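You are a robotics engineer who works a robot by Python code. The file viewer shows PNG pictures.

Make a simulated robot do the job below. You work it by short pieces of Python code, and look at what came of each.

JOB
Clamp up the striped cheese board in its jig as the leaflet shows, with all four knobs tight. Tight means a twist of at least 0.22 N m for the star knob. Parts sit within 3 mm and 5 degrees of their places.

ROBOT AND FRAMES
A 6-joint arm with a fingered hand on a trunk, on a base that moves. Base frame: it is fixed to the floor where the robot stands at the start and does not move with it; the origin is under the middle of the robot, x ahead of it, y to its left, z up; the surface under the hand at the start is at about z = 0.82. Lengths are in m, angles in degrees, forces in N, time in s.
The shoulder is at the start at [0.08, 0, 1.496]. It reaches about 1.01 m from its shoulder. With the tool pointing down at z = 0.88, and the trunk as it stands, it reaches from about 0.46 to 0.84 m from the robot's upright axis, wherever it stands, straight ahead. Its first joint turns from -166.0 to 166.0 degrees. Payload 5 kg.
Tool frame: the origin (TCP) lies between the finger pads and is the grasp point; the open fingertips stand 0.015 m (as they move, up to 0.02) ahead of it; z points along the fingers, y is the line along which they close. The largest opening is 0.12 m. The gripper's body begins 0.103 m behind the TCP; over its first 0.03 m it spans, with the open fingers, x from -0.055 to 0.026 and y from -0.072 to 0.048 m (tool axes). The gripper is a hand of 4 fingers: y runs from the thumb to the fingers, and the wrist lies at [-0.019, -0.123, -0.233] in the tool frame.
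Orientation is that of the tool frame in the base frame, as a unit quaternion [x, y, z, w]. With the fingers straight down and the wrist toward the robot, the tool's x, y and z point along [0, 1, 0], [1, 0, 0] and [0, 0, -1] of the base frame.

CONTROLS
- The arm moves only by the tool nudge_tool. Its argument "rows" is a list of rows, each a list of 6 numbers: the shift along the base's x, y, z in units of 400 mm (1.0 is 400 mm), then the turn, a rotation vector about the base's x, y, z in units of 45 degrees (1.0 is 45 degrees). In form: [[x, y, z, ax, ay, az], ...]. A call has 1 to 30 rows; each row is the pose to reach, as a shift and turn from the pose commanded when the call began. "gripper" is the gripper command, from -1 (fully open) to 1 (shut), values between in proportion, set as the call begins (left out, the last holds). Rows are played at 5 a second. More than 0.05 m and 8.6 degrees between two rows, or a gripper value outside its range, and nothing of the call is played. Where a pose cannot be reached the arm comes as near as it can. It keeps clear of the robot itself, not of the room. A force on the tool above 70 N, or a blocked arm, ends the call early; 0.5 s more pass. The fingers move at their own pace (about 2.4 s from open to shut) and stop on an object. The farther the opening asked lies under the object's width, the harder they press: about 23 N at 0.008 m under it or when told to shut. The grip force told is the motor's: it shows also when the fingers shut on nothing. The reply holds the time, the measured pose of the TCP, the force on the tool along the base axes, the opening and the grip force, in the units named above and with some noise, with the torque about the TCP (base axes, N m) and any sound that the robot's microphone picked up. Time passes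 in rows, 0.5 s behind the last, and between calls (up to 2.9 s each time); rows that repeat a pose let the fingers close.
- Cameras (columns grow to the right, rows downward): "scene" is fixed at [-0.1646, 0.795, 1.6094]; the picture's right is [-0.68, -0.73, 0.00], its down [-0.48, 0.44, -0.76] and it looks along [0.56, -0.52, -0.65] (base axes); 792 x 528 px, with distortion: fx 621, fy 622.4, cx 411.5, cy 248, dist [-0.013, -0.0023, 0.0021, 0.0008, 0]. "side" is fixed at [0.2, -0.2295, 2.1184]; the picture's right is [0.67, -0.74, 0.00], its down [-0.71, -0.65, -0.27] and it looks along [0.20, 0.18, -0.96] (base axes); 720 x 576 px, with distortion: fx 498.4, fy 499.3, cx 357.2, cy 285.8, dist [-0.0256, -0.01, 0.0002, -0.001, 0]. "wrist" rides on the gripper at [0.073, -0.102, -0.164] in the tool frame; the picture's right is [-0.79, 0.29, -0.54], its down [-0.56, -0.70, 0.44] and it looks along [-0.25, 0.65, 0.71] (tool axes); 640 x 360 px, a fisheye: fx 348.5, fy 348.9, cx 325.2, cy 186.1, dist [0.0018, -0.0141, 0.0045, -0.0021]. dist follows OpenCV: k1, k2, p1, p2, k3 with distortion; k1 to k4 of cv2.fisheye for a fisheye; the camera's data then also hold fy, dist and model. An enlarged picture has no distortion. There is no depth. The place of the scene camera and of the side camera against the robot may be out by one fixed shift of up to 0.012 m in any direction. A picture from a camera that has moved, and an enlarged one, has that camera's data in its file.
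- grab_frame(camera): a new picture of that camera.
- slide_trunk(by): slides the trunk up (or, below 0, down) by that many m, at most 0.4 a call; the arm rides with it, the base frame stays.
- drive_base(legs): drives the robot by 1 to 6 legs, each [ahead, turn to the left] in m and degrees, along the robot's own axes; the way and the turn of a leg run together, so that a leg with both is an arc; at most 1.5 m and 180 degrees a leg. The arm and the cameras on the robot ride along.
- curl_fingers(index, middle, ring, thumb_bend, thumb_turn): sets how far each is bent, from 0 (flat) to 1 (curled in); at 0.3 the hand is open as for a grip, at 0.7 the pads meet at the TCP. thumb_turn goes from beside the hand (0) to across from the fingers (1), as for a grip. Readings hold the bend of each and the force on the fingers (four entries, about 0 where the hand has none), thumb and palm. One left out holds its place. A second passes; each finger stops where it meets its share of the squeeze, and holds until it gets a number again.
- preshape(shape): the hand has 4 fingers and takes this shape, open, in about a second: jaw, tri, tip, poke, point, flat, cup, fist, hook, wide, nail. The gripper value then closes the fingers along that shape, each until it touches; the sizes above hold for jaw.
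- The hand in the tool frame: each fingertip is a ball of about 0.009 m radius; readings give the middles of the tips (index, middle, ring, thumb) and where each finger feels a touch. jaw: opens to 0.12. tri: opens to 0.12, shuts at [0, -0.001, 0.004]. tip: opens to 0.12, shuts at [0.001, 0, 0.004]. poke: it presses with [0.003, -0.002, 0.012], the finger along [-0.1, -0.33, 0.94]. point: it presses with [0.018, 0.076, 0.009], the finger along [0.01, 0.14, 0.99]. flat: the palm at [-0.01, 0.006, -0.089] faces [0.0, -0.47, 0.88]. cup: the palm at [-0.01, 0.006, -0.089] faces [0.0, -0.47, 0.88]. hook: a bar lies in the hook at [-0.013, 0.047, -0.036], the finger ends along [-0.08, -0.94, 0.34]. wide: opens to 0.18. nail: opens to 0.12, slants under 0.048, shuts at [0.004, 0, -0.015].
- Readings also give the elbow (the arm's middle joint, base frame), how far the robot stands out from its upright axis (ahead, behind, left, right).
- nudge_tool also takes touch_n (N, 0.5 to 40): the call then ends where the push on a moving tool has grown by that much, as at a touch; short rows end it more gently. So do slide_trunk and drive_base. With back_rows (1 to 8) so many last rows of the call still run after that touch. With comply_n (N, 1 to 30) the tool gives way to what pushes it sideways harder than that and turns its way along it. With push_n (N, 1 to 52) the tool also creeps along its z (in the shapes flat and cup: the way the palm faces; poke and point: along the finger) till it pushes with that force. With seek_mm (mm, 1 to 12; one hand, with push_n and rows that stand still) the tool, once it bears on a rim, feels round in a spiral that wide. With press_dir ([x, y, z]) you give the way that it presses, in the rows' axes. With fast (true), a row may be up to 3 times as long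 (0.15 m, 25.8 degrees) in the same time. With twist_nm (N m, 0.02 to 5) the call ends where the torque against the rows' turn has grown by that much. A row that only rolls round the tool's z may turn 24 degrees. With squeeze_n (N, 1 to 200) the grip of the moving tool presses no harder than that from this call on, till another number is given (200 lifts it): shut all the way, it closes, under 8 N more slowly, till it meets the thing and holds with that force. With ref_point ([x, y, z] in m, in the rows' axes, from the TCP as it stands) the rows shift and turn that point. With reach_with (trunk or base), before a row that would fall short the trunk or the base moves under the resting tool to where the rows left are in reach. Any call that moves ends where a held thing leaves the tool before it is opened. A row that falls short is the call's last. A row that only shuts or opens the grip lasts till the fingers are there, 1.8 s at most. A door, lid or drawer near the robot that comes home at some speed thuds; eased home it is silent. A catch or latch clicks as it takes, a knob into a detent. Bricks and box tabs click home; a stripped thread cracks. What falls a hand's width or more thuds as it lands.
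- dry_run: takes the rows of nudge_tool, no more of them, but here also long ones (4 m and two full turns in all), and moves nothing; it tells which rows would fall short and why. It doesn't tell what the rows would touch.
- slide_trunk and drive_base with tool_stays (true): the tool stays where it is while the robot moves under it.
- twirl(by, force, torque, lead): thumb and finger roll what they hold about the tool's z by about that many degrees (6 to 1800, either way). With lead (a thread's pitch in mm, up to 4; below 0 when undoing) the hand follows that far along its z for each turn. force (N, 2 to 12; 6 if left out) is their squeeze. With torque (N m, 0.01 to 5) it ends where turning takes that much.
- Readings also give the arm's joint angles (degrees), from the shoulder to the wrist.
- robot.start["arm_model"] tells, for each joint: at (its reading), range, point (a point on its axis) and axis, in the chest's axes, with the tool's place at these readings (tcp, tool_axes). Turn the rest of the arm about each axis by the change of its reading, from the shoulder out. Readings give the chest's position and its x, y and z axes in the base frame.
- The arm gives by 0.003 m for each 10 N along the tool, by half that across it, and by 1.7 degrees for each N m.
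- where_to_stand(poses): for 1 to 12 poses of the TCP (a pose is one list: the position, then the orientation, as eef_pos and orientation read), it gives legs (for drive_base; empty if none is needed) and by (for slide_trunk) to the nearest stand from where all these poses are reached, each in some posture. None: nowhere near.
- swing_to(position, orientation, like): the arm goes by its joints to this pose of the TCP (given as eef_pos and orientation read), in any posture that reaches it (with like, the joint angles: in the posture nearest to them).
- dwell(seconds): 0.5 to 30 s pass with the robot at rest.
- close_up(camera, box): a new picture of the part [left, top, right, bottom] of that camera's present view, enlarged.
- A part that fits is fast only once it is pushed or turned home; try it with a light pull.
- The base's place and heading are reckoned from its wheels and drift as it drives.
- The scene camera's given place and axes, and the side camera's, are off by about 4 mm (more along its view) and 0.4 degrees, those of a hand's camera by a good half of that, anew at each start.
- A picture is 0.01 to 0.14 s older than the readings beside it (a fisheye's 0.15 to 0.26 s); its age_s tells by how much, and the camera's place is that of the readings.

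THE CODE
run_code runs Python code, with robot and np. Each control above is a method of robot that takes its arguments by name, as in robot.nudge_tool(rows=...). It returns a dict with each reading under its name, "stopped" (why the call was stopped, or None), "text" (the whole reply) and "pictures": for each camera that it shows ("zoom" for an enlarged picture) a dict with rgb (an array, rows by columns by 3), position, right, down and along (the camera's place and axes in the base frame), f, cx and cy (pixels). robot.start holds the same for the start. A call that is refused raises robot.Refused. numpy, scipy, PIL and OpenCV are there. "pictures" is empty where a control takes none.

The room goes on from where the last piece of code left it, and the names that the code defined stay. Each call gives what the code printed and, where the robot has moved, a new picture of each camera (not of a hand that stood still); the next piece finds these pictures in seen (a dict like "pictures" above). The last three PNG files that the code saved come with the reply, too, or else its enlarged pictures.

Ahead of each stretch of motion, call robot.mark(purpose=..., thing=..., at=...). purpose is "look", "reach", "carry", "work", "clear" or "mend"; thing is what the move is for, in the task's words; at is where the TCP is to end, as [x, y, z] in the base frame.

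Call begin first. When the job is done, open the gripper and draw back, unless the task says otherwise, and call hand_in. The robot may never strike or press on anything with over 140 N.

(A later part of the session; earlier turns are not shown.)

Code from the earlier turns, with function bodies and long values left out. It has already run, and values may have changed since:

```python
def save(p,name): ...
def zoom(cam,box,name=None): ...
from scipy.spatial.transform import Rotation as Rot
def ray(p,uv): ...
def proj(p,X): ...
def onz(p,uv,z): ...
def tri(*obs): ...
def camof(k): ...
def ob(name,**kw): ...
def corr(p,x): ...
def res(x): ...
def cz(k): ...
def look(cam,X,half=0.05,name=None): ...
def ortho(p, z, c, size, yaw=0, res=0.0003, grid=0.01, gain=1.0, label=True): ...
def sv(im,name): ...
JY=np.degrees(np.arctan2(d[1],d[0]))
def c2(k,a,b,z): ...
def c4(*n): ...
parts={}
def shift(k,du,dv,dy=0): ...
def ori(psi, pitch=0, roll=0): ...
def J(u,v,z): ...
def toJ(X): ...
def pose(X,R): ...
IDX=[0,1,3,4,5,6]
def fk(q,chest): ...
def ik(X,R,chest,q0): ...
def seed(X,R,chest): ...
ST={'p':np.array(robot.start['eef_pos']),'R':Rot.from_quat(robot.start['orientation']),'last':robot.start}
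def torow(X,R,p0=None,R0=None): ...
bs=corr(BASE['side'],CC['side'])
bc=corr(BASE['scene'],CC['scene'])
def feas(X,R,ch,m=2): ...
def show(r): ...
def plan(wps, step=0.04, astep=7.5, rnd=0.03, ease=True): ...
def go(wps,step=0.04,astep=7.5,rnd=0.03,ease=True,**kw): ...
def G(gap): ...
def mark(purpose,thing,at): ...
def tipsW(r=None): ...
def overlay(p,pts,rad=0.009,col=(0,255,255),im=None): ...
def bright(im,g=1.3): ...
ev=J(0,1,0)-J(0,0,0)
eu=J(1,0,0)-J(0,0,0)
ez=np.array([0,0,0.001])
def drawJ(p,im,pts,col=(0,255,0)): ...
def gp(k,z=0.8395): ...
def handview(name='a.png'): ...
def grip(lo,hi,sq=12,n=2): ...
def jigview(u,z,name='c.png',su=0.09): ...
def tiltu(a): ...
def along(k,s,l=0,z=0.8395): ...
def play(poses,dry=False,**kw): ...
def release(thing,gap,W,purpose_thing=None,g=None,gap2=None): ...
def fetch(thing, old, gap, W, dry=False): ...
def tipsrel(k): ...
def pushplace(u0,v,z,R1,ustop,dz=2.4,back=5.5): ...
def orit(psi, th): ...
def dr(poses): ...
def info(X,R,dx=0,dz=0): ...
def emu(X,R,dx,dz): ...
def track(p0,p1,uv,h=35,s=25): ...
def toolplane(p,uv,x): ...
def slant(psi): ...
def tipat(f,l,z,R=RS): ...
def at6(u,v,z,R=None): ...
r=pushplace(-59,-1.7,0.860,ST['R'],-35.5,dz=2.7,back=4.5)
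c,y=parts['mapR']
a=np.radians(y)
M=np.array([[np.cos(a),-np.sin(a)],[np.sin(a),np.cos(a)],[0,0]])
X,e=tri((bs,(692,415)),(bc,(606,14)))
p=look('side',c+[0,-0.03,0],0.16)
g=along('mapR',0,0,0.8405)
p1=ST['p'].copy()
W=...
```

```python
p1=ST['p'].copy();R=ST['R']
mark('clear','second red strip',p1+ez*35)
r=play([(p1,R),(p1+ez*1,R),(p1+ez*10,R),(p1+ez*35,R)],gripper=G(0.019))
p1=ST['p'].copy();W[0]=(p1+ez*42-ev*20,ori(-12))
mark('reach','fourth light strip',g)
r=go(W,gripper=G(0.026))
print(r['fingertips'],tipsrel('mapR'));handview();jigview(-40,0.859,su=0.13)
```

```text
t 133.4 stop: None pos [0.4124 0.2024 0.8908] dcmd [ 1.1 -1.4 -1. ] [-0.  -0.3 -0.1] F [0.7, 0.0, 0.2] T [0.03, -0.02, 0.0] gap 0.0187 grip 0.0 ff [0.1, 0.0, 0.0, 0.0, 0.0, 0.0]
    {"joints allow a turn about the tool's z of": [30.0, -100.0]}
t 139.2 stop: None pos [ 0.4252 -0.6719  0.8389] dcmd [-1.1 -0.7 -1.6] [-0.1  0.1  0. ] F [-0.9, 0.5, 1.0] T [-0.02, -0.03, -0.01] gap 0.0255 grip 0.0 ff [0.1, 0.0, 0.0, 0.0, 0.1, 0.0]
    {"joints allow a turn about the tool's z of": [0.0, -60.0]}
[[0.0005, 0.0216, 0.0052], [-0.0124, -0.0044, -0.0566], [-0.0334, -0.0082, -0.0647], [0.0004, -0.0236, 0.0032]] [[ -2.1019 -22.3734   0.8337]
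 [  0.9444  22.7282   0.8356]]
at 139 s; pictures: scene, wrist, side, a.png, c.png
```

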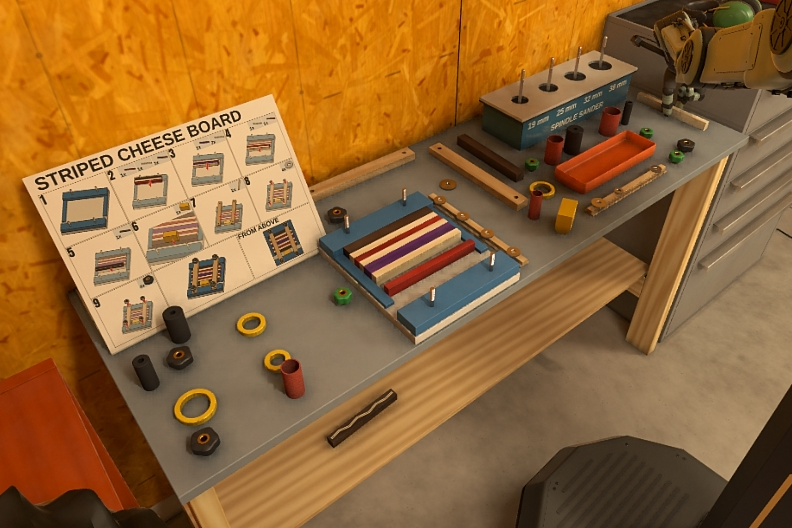

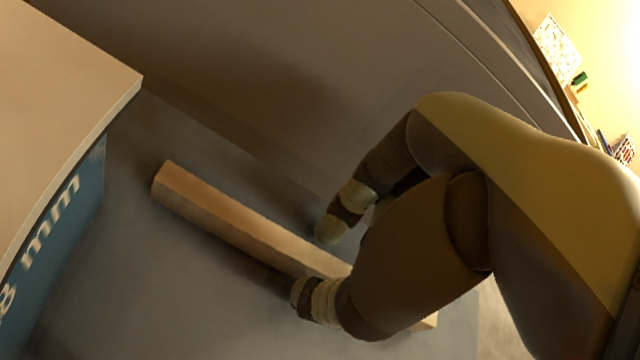

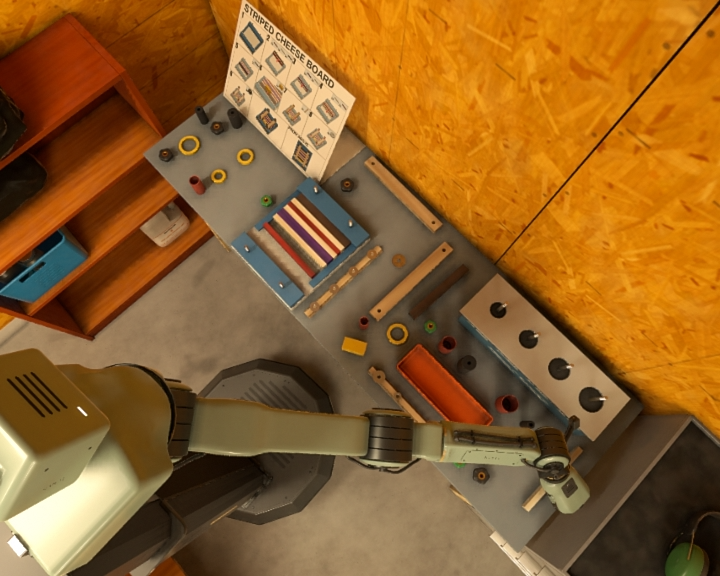

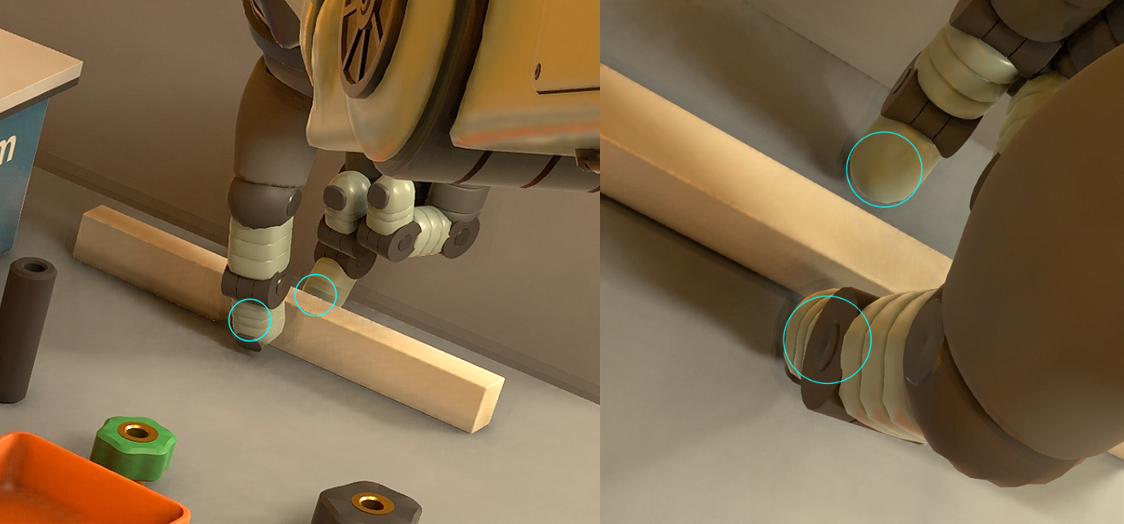

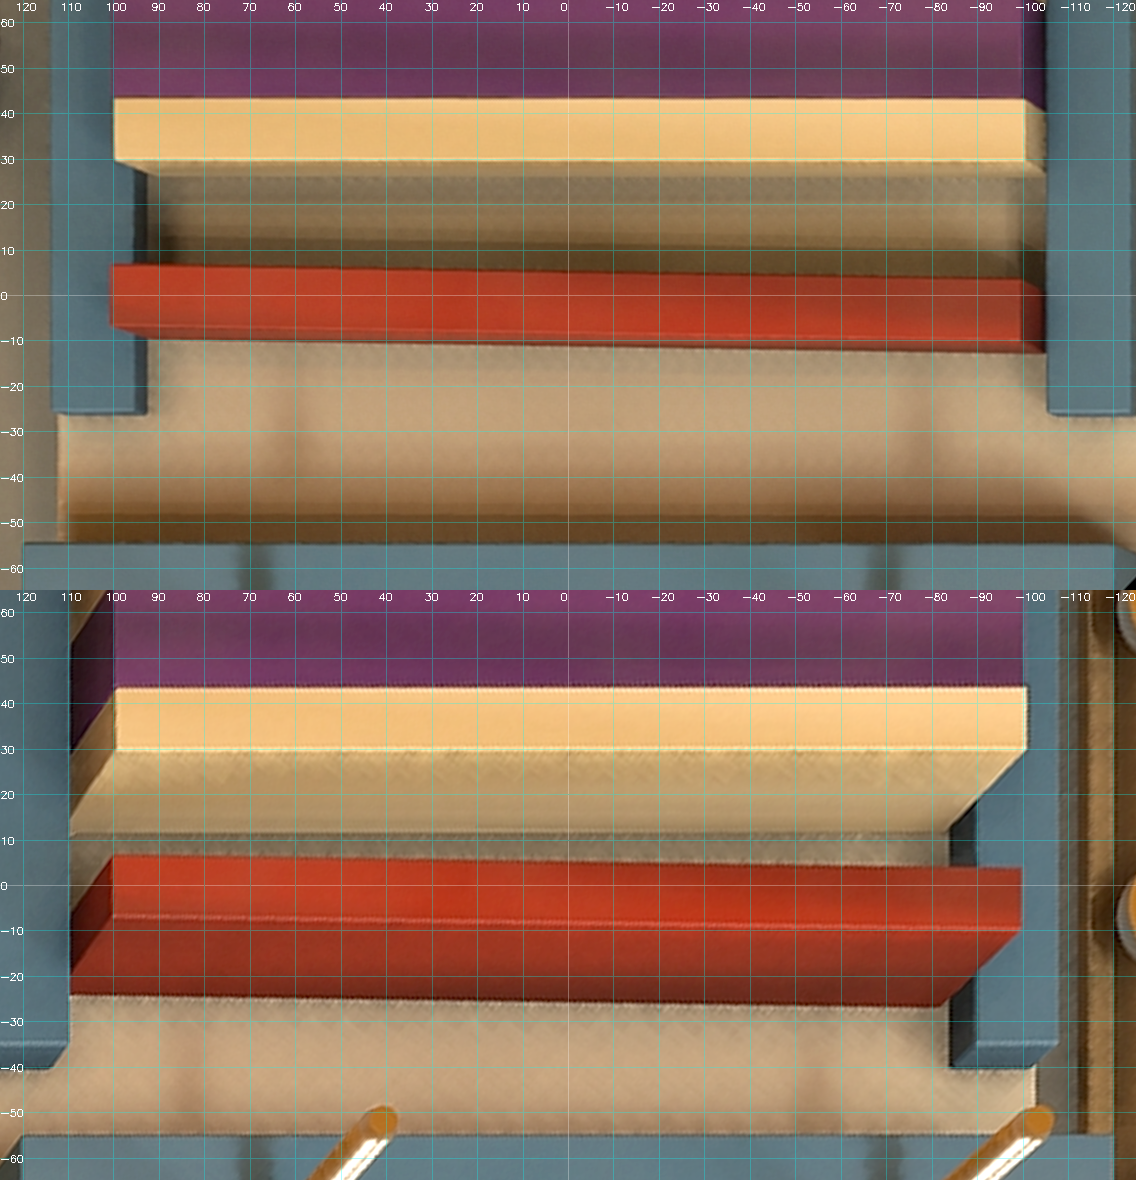

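```python
p1=ST['p']+np.array([0,0,0.001])
r=play([(p1,ST['R'])]*3,gripper=1,squeeze_n=10)
print(r['fingertips'])
if 0.004<r['finger_gap']<0.017:
    mark('carry','fourth light strip',J(-52,0,0.858))
    W=[(p1+ez*85+np.array([-0.008,0.015,0]),None),([0.39,-0.3,0.935],ori(-55)),(J(-68,-60,0.935),ori(JY-8)),(J(-70,-1,0.925),ori(JY-5)),(J(-70,-1,0.878),None)]
    go(W,dry=True)
    r=go(W)
    print(r['fingertips'],toJ(r['eef_pos']),toJ(tipsW()[[0,3]]),tipsW()[[0,3],2])
    jigview(-68,0.877,su=0.06);handview()
```

```text
t 140.3 stop: None pos [ 0.4256 -0.6712  0.8398] dcmd [-0.7  0.  -1.7] [-0.1  0.   0. ] F [0.1, 0.3, -0.8] T [-0.02, -0.03, 0.0] gap 0.0074 grip 10.5 ff [3.2, 0.0, 0.0, 0.0, 3.0, 0.0]
    {'mean force': [-0.01, -0.24, 0.13], 'touch': [[0.0007, 0.0062, 0.005], None, None, [0.0007, -0.0077, 0.0042]], "joints allow a turn about the tool's z of": [0.0, -70.0]}
[[0.0017, 0.0128, 0.0064], [-0.0124, -0.0044, -0.0566], [-0.0328, -0.0085, -0.0661], [-0.0004, -0.0153, 0.0043]]
26 every row is in reach

t 146.1 stop: None pos [0.3812 0.2058 0.877 ] dcmd [-1.9 -0.3 -1. ] [-0.2 -0.3 -0.1] F [0.2, 0.7, 0.4] T [-0.01, 0.01, -0.04] gap 0.008 grip 10.0 ff [9.3, 0.1, 0.1, 0.0, 9.2, 0.1]
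    {'touch': [[0.0017, 0.0069, 0.0048], None, None, [0.0013, -0.007, 0.0035]], "joints allow a turn about the tool's z of": [30.0, -110.0]}
[[0.002, 0.0134, 0.0048], [-0.0114, -0.003, -0.0684], [-0.0325, -0.0055, -0.0781], [0.0005, -0.0153, 0.0033]] [-71.8534  -1.4686] [[-58.3016  -0.6862]
 [-87.0289   0.3853]] [0.8723 0.8736]
at 146 s; pictures: scene, wrist, side, c.png, a.png
```

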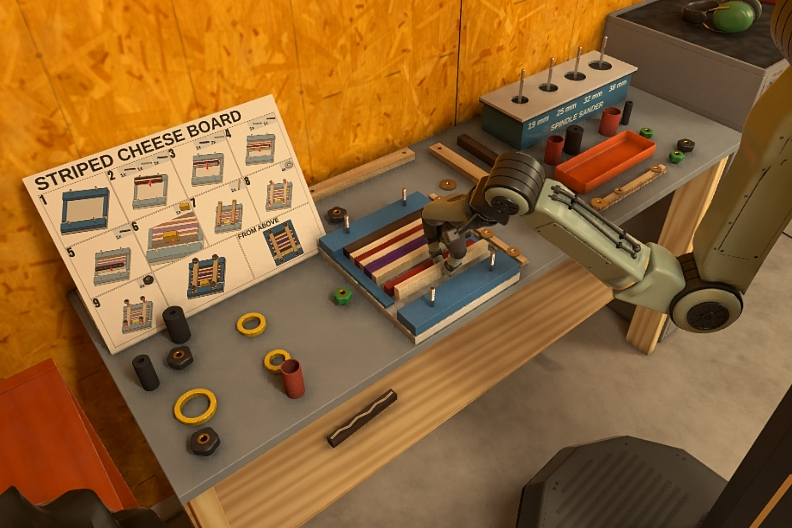

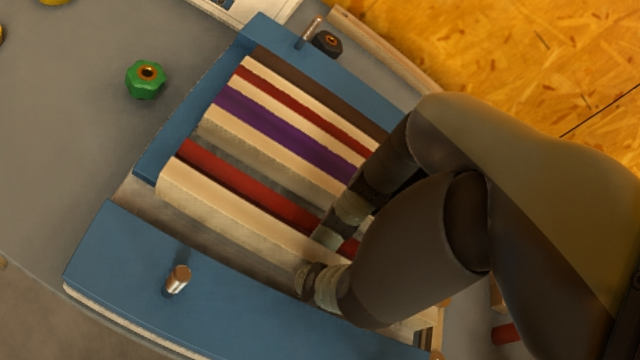

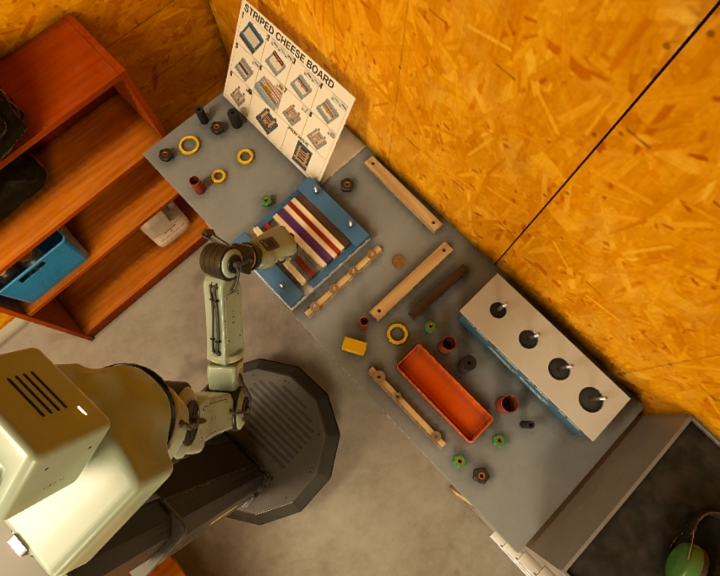

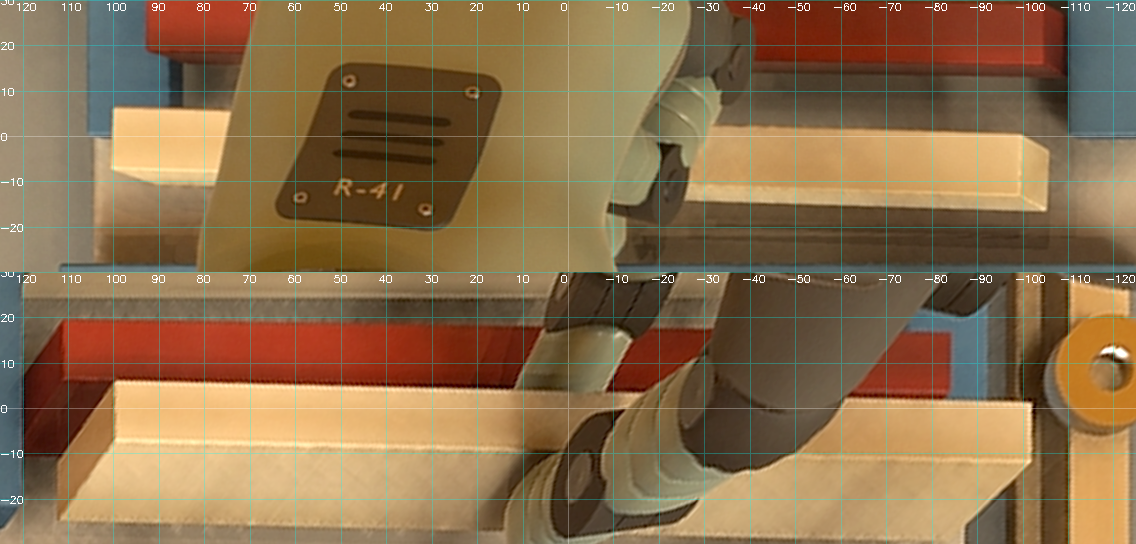

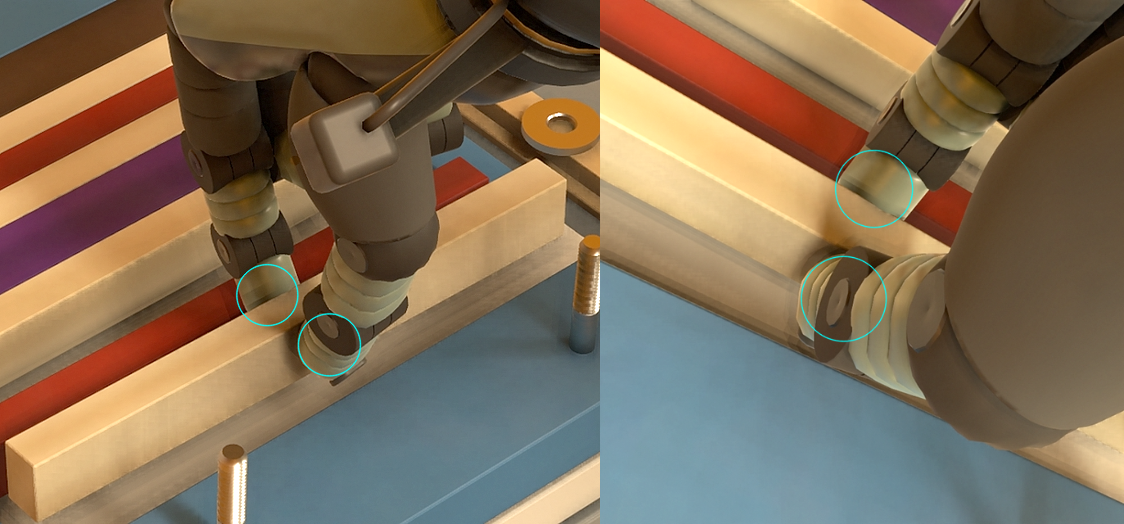

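```python
R1=ori(JY-5+2.2);v=-0.9
seq=[(-69,0.874),(-68,0.871),(-67.5,0.8688),(-66,0.868),(-63,0.867),(-59.5,0.8645),(-56.5,0.862),(-54,0.861),(-52.5,0.861),(-51,0.861),(-49.5,0.861),(-48,0.861),(-46.5,0.861),(-49.5,0.8605),(-51,0.8583)]
r=play([(J(u,v,z),R1) for u,z in seq],touch_n=2.5,back_rows=2)
print(toJ(r['eef_pos']),r['fingertips']);jigview(-45,0.859,su=0.11)
```

```text
t 149.9 stop: None pos [0.4029 0.2053 0.8586] dcmd [0.9 0.4 0.3] [-0.1 -0.4 -0.1] F [-1.8, -0.5, 0.1] T [0.02, -0.04, 0.01] gap 0.0075 grip 10.2 ff [12.1, 0.0, 0.0, 0.0, 10.4, 0.0]
    {'touch': [[0.002, 0.009, 0.0034], None, None, [0.0008, -0.0084, 0.004]], "joints allow a turn about the tool's z of": [40.0, -110.0], 'a touch in row 14; it went on from row 15': ''}
[-50.1737  -0.4065] [[0.0023, 0.0125, 0.0047], [-0.0114, -0.003, -0.0684], [-0.0325, -0.0055, -0.0781], [0.0, -0.0153, 0.0034]]
at 150 s; pictures: scene, wrist, side, c.png
```

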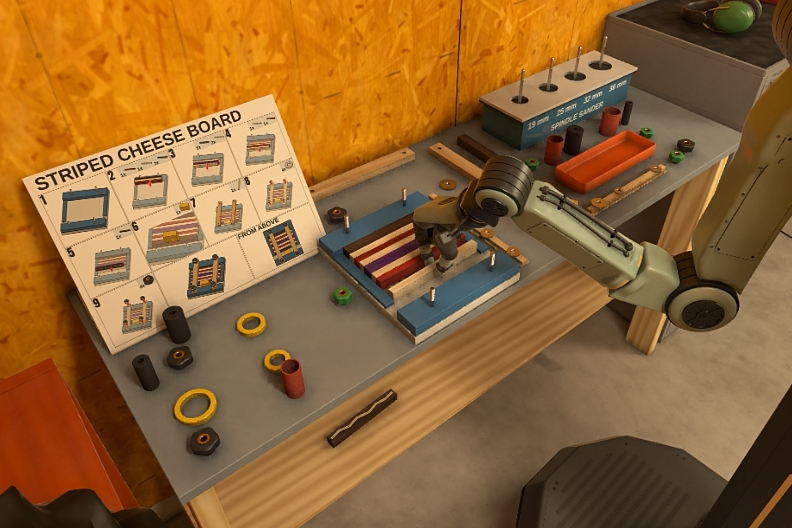

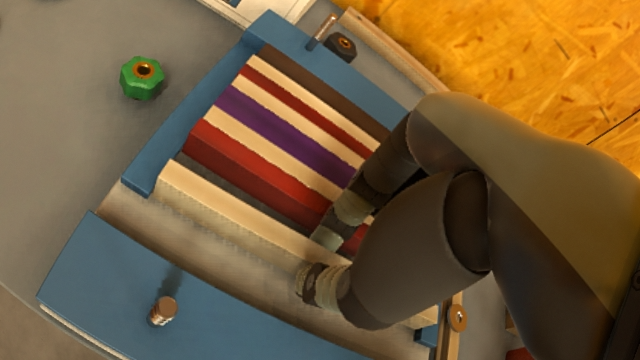

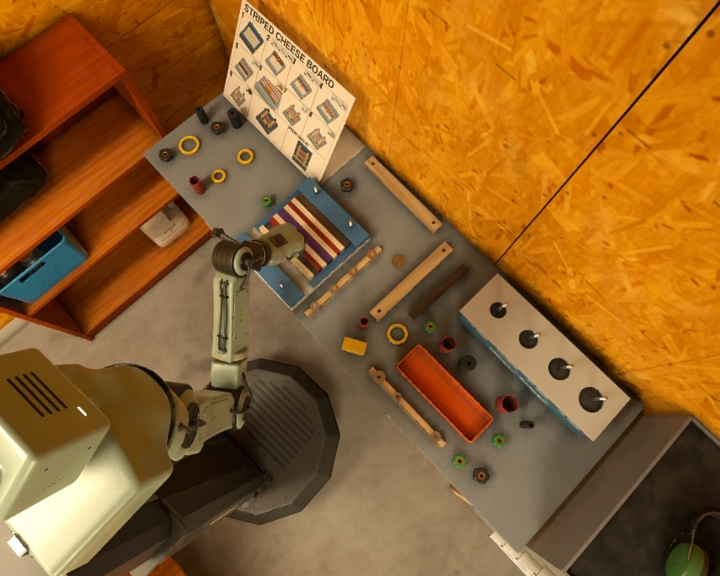

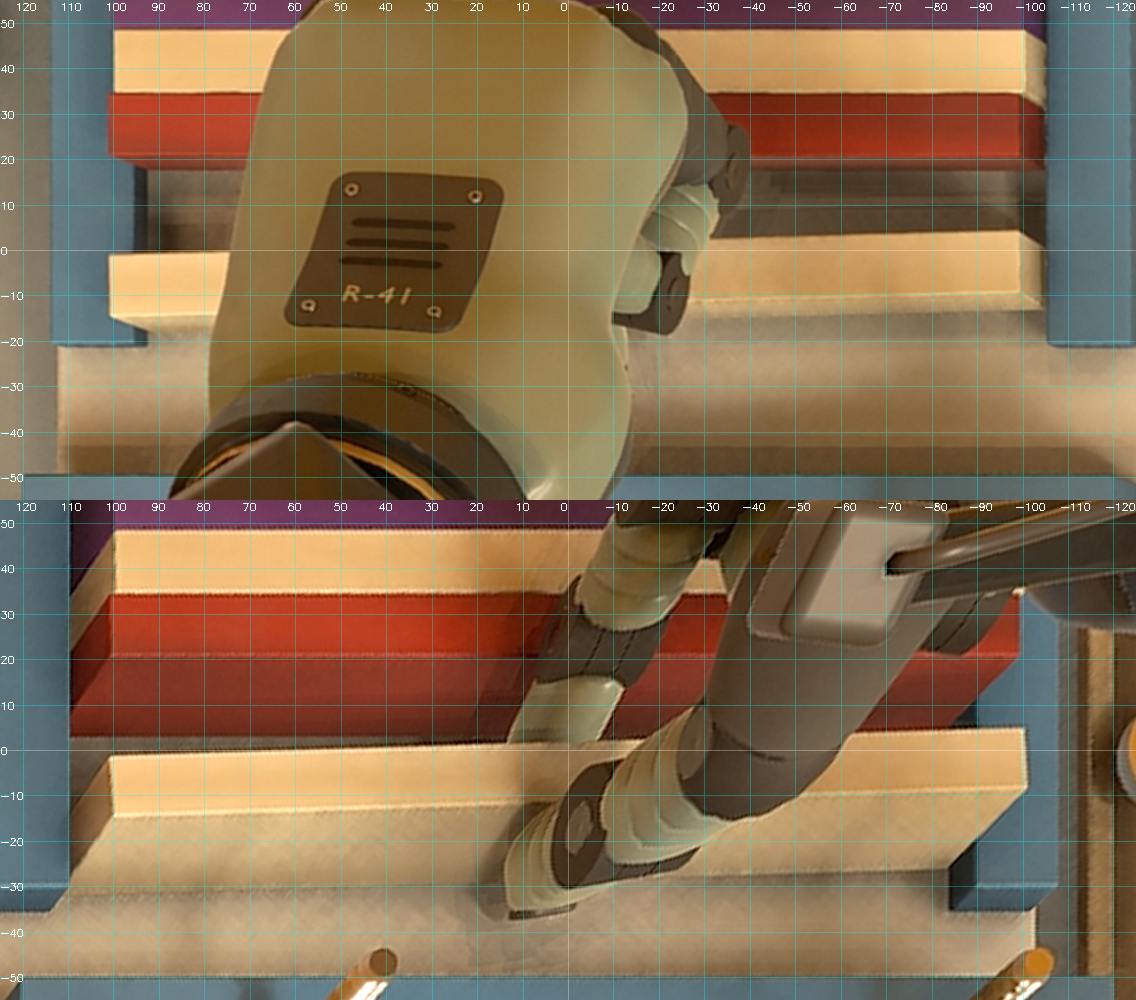

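```python
p1=ST['p'].copy();R=ST['R']
mark('clear','fourth light strip',p1+ez*35)
r=play([(p1-eu*2,R),(p1-eu*2.5+ez*1,R),(p1-eu*2.5+ez*10,R),(p1-eu*2.5+ez*35,R)],gripper=G(0.018))
c,y=parts['walB'];a=np.radians(y);M=np.array([[np.cos(a),-np.sin(a)],[np.sin(a),np.cos(a)],[0,0]])
print((np.array([0.5718,-0.2383,0.911])-c)@M*1000,(onz(bs,(497,273),0.911)-c)@M*1000)
g=along('walB',0,0,0.8412);p1=ST['p'].copy()
W=[(p1+ez*40-ev*15+eu*10,ori(-12)),([g[0]-0.03,g[1]+0.06,0.93],ori(y-85)),([g[0],g[1]+0.004,0.90],ori(y-92)),(g,None)]
go(W,dry=True)
ims=[ortho(look(cam,c,0.11),0.8405,c,(0.23,0.16),y,res=0.0003,gain=1.6) for cam in('side','scene')]
sv(np.hstack(ims),'a.png');jigview(-45,0.859,su=0.11)
```

```text
t 151.2 stop: None pos [0.4002 0.2049 0.892 ] dcmd [-0.2 -0.6 -1.6] [-0.  -0.5 -0.1] F [0.6, -0.4, -0.9] T [0.0, -0.01, -0.02] gap 0.0193 grip 0.1 ff [0.0, 0.1, 0.1, 0.1, 0.0, 0.0]
    {"joints allow a turn about the tool's z of": [30.0, -100.0]}
[-19.2955 -75.2987] [120.0809 -69.7608]
16 every row is in reach
at 151 s; pictures: scene, wrist, side, a.png, c.png
```

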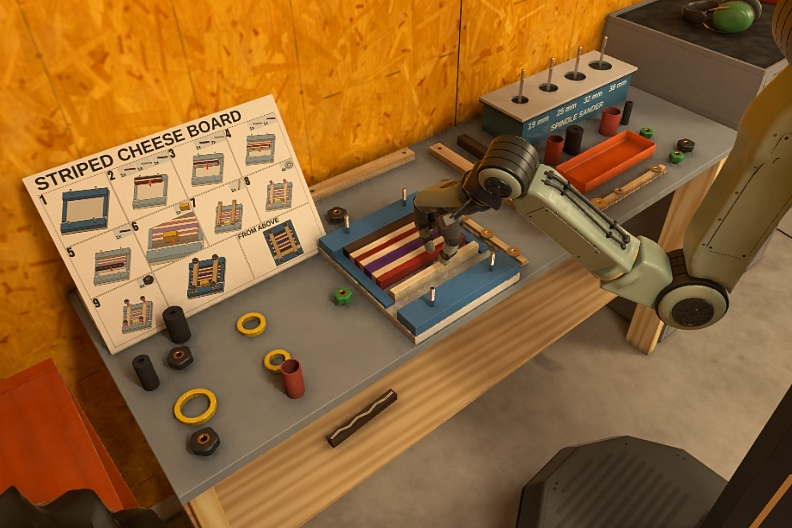

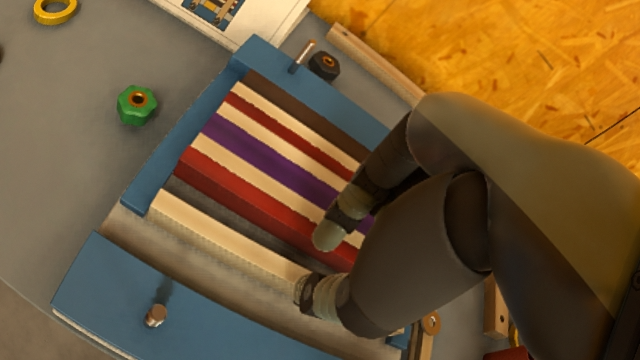

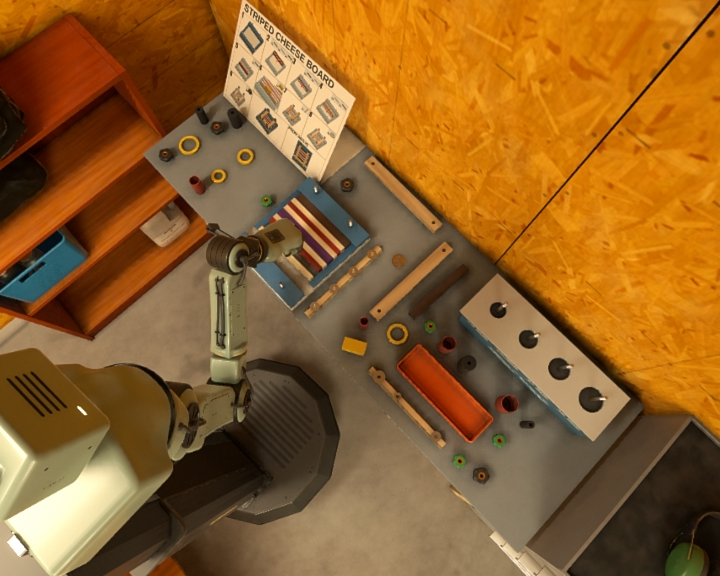

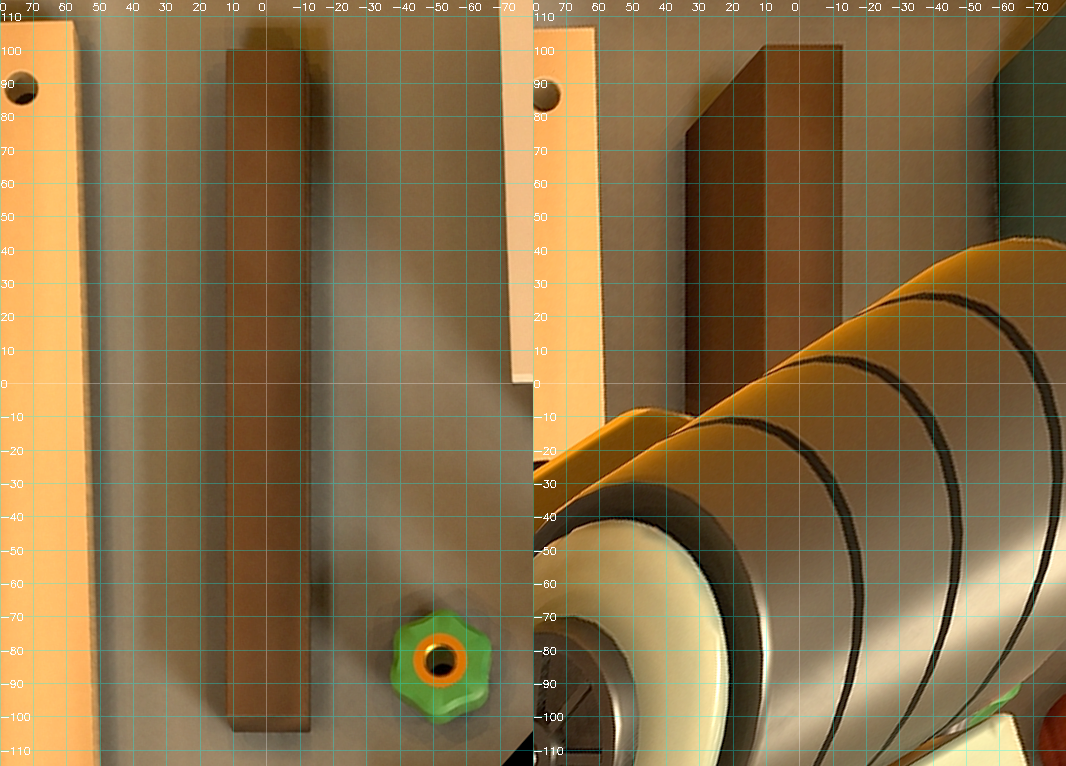

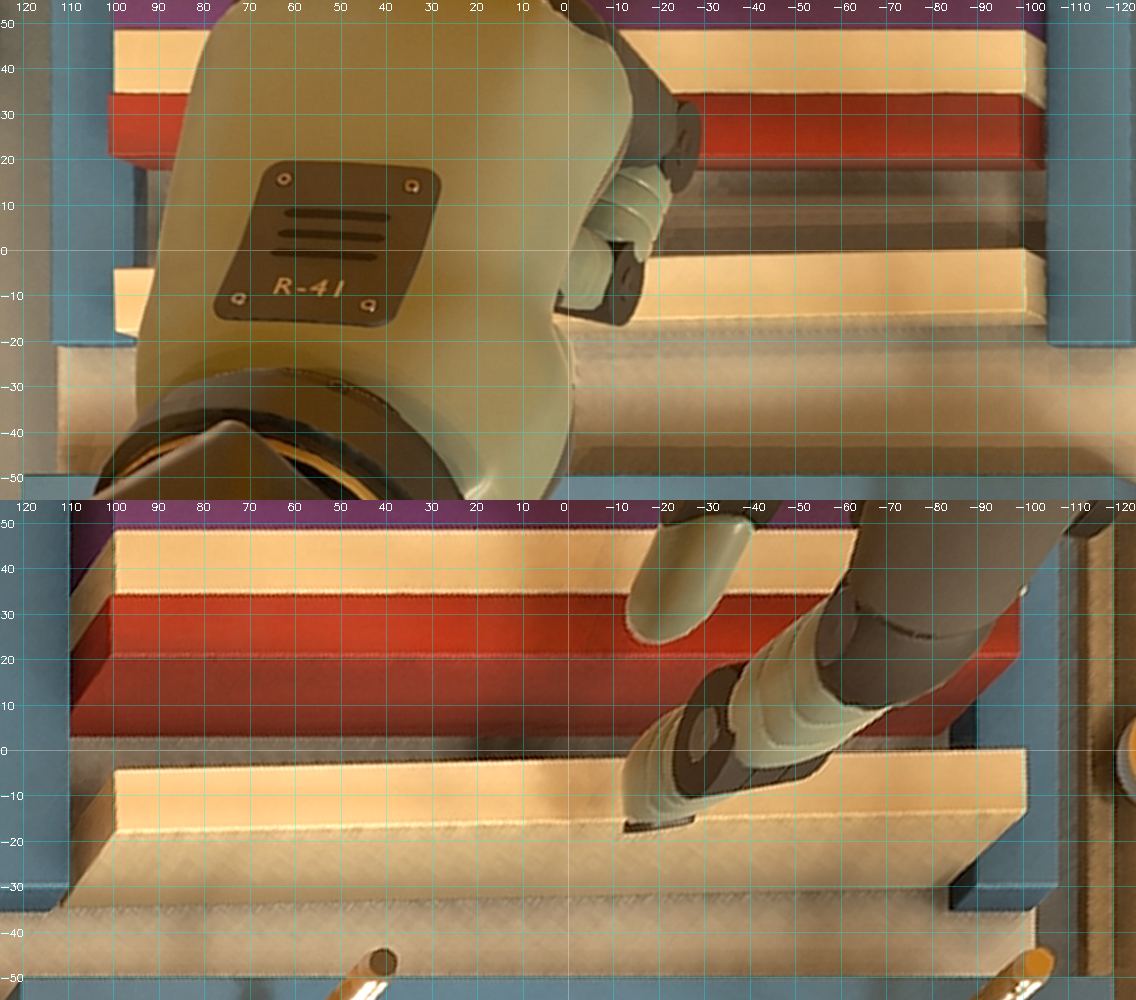

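```python
mark('reach','second dark strip',g)
r=go(W,gripper=G(0.033))
print(r['fingertips'],tipsrel('walB'));handview()
```

```text
t 154.1 stop: None pos [ 0.5538 -0.0804  0.9273] dcmd [-45.1  85.1  86.1] [-0.5 -0.7 13.8] F [-0.4, 0.6, -0.5] T [-0.03, -0.04, 0.0] gap 0.0306 grip 0.1 ff [0.0, 0.0, 0.0, 0.0, 0.1, 0.0]
    {'out of reach, approached as far as the arm can': 'row 12 (row 12: joint 5 at its end (1 is at the shoulder); short by 0.021 m and 5.0 degrees)', "joints allow a turn about the tool's z of": [0.0, -150.0]}
[[0.0015, 0.0255, 0.0053], [-0.011, -0.0039, -0.0558], [-0.032, -0.0083, -0.0654], [0.0006, -0.0271, 0.0028]] [[-47.0873  55.1384   0.9222]
 [-58.7341 106.4611   0.9243]]
at 154 s; pictures: scene, wrist, side, a.png
```

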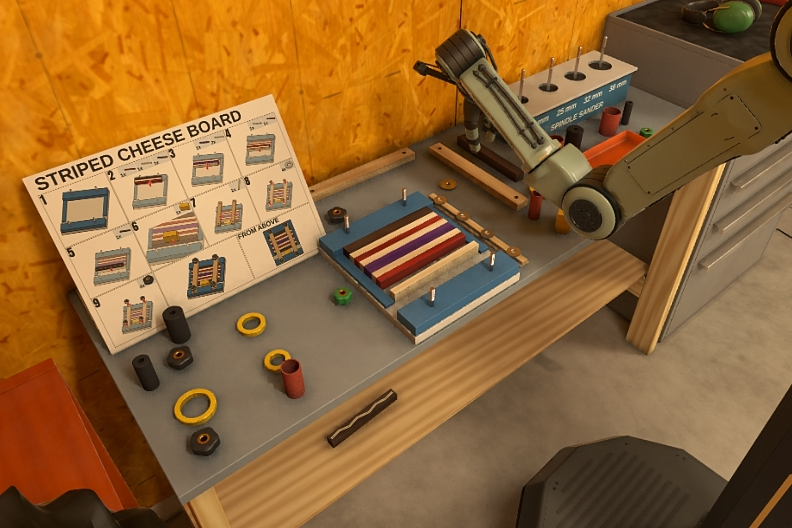

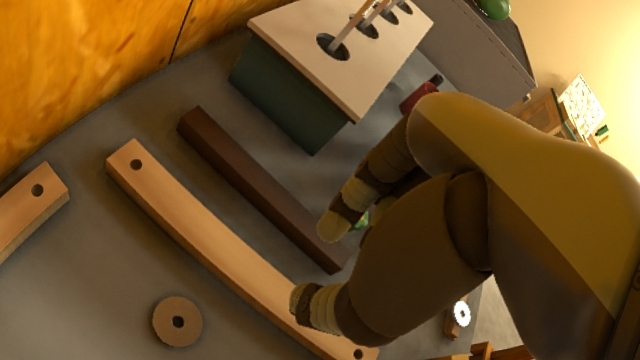

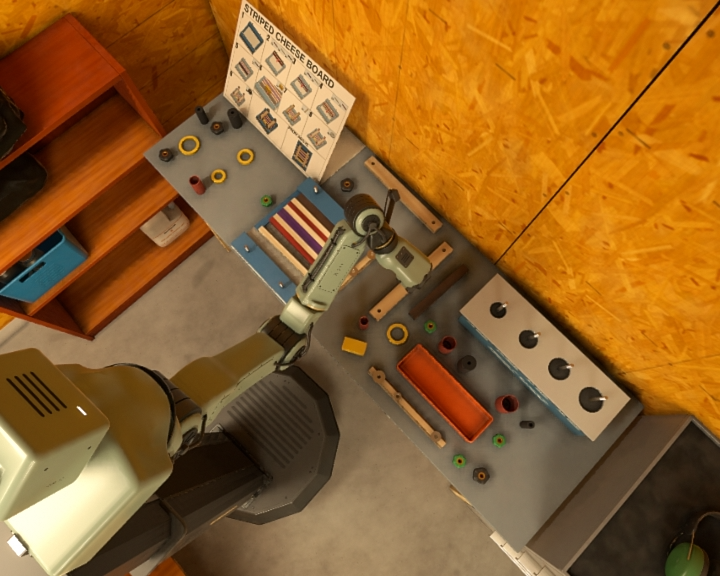

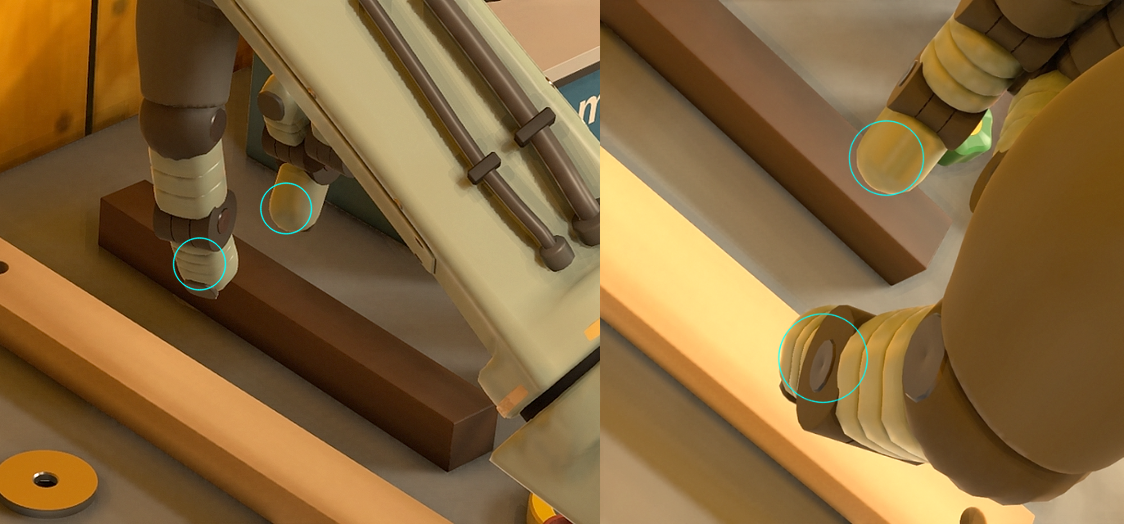

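```python
def resync():
    ST['p']=np.array(ST['last']['eef_pos']);ST['R']=Rot.from_quat(ST['last']['orientation'])
resync()
_play2=play
def play(poses,dry=False,**kw):
    r=_play2(poses,dry,**kw)
    if r and any(k.startswith('out of reach') for k in r): resync()
    return r
def check(P,v=True):
    ch=np.array(ST['last']['chest position']);q=np.array(ST['last']['joint angles'])[IDX];Q=[];E=[];El=[]
    for X,R in P:
        q,e=ik(np.array(X),R,ch,q);Q.append(q);E.append(e);El.append(fk(q,ch)[2][2])
    Q=np.array(Q);El=np.array(El)
    if v: print('rows',len(P),'elbow j %.0f..%.0f'%(Q[:,2].min(),Q[:,2].max()),'wrist %.0f'%np.abs(Q[:,4]).max(),'err %.1f'%max(E),'elbow x rel %.3f z %.3f'%((El[:,0]-ch[0]).min(),El[:,2].min()))
    return Q
print(ST['last']['joint angles'],ST['last']['chest position'])
W=[([g[0]-0.003,g[1]+0.012,0.89],ori(y-86)),([g[0],g[1],0.868],ori(y-92)),(g,None)]
P=plan(W,step=0.03);print(check(P)[:,4].round())
```

```text
[-4.4, 26.7, 0.0, 97.2, -42.0, -115.1, 67.3] [-0.0798, 0.001, 1.3493]
rows 6 elbow j 70..95 wrist 114 err 0.0 elbow x rel 0.301 z 1.005
[-114. -112. -109. -107. -105. -103.]
at 154 s; pictures: none, as the robot has not moved
```

```python
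r=play(P)
print(r['fingertips'],tipsrel('walB'));handview()
```

```text
t 155.7 stop: None pos [ 0.6012 -0.1663  0.8396] dcmd [ 2.3 -0.8 -1.6] [0.2 0.6 0.3] F [-0.3, 0.3, 0.5] T [-0.03, -0.02, 0.0] gap 0.0309 grip 0.1 ff [0.0, 0.0, 0.1, 0.0, 0.1, 0.1]
    {"joints allow a turn about the tool's z of": [40.0, -190.0]}
[[0.0015, 0.0255, 0.0053], [-0.011, -0.0039, -0.0558], [-0.032, -0.0083, -0.0654], [0.0006, -0.0271, 0.0028]] [[  3.0239 -26.1276   0.8343]
 [  3.7554  26.4713   0.8368]]
at 156 s; pictures: scene, wrist, side, a.png
```

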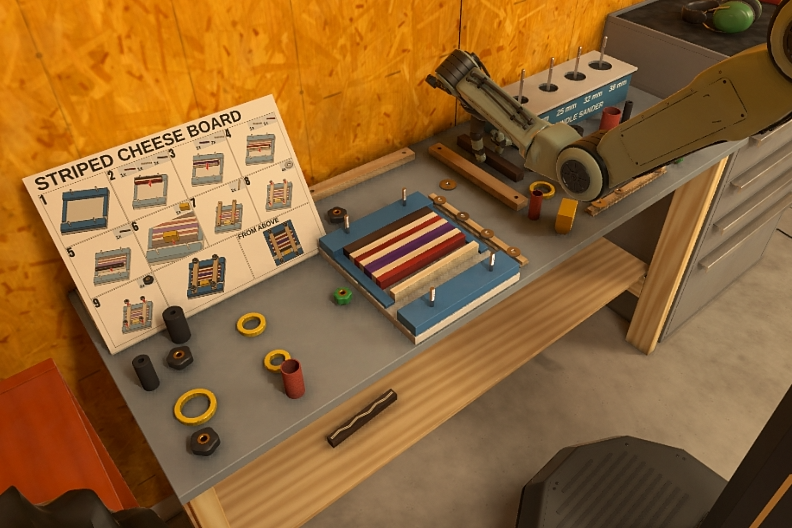

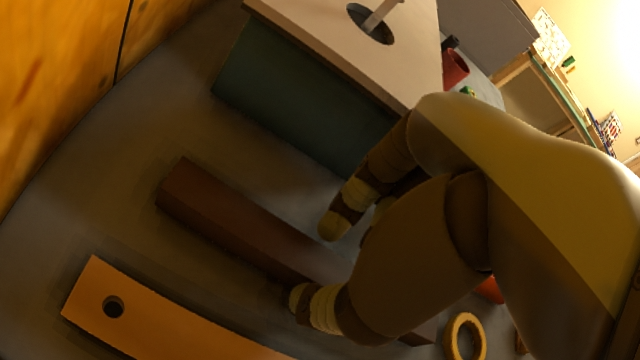

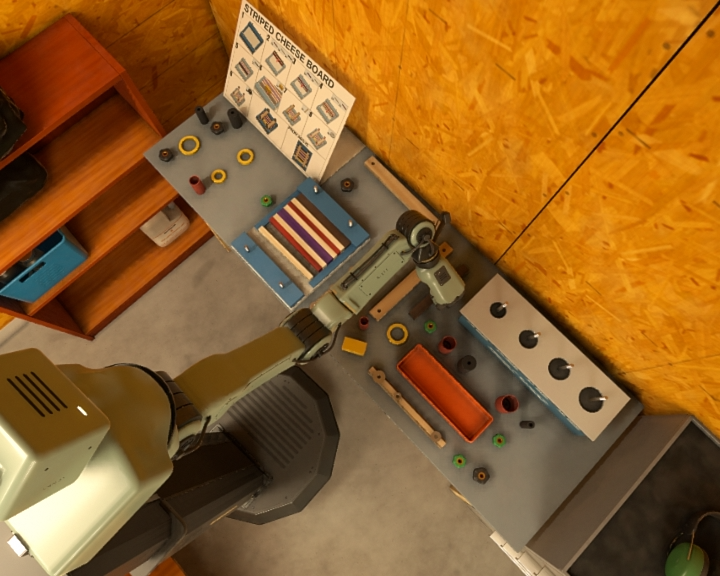

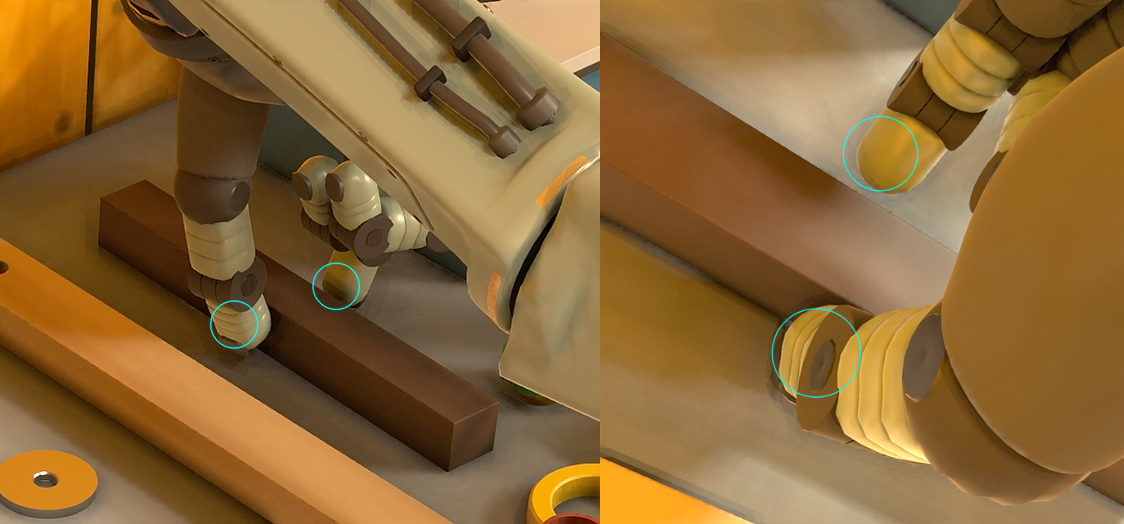

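```python
p1=ST['p']+np.array([-0.002,0,0.0006])
r=play([(p1,ST['R'])]*3,gripper=1,squeeze_n=12)
print(r['fingertips'],tipsrel('walB'))
W=[(p1+ez*35+np.array([0,0.004,0]),None),([0.585,-0.11,0.905],ori(-72)),([0.51,0.04,0.93],ori(-32)),(J(-74,-8,0.932),ori(JY-2)),(J(-77,-1,0.883),None)]
P=plan(W);print(check(P)[:,4].round())
```

```text
t 156.7 stop: None pos [ 0.5993 -0.1672  0.84  ] dcmd [ 2.4 -1.7 -1.8] [0.2 0.6 0.4] F [0.2, 0.1, -0.2] T [0.01, 0.02, -0.01] gap 0.02 grip 11.6 ff [7.5, 0.1, 0.0, 0.0, 7.5, 0.0]
    {'mean force': [0.16, -0.13, 0.46], 'touch': [[0.0019, 0.0102, 0.0054], None, None, [0.0013, -0.0137, 0.0032]], "joints allow a turn about the tool's z of": [50.0, -190.0]}
[[0.0018, 0.0161, 0.0052], [-0.011, -0.0038, -0.0586], [-0.0324, -0.0082, -0.0673], [-0.0003, -0.0211, 0.0031]] [[  1.8493 -17.8338   0.8348]
 [  0.833   19.4075   0.8369]]
rows 18 elbow j 73..134 wrist 107 err 0.0 elbow x rel 0.101 z 0.941
[-106. -107. -106. -105. -105. -104. -104. -103. -103. -103. -103. -104. -105. -105. -106. -106. -101.  -98.]
at 157 s; pictures: scene, wrist, side
```

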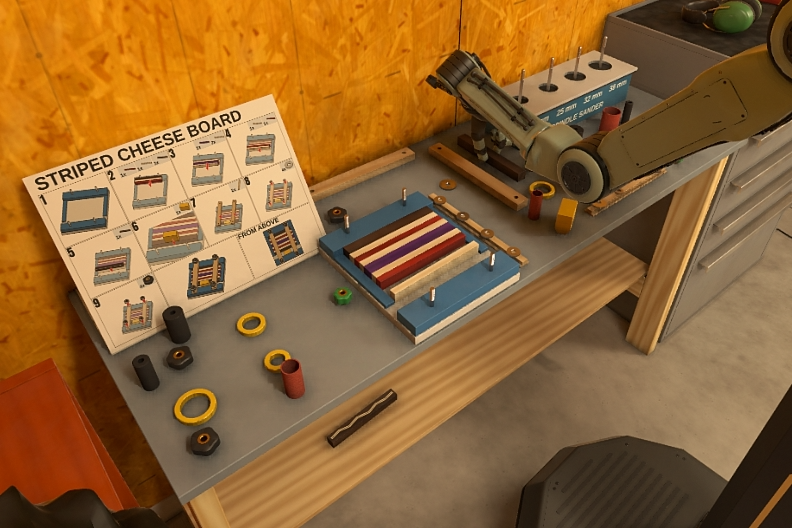

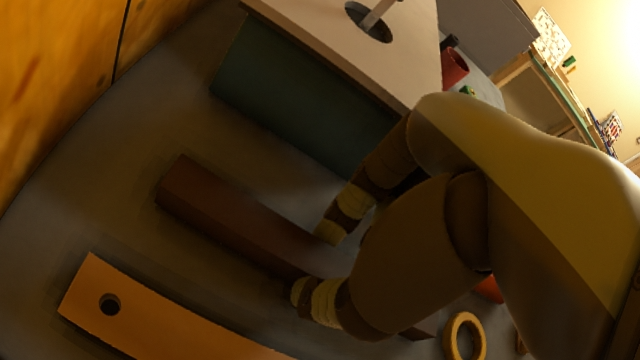

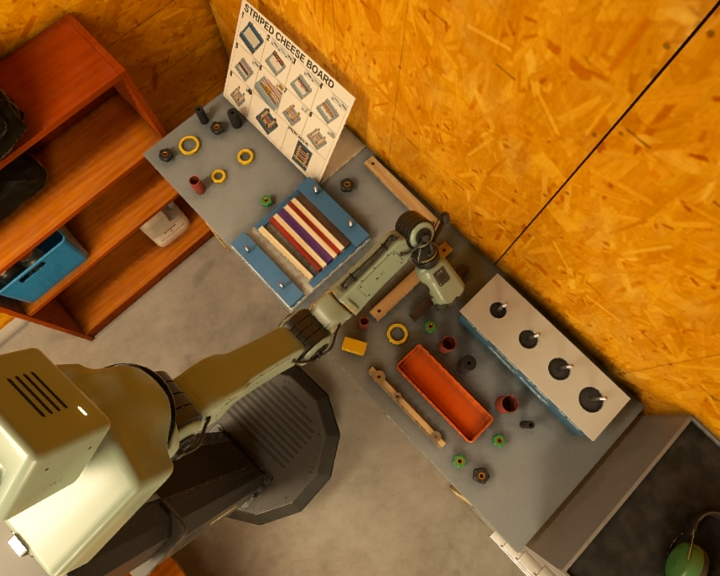

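```python
mark('carry','second dark strip',J(-48,0,0.873))
W[-1]=(J(-75,-1,0.884),None)
r=go(W)
print(r['fingertips'],toJ(r['eef_pos']),toJ(tipsW()[[0,3]]),tipsW()[[0,3],2])
jigview(-76,0.884,su=0.06);handview()
```

```text
t 160.8 stop: None pos [0.3811 0.2042 0.8814] dcmd [ 3.  -2.3 -2.6] [-0.6  0.   0.3] F [-0.3, 0.1, -0.4] T [-0.02, -0.03, -0.03] gap 0.0198 grip 12.1 ff [10.5, 0.1, 0.0, 0.0, 10.5, 0.0]
    {'touch': [[0.0002, 0.0097, 0.0048], None, None, [-0.0004, -0.0139, 0.0027]], "joints allow a turn about the tool's z of": [30.0, -100.0]}
[[0.0019, 0.0158, 0.005], [-0.0116, -0.0019, -0.069], [-0.0327, -0.0048, -0.0779], [-0.0003, -0.0211, 0.0031]] [-71.8381  -3.0716] [[-55.9871  -1.7016]
 [-92.9369  -2.7756]] [0.8764 0.8783]
at 161 s; pictures: scene, wrist, side, c.png, a.png
```

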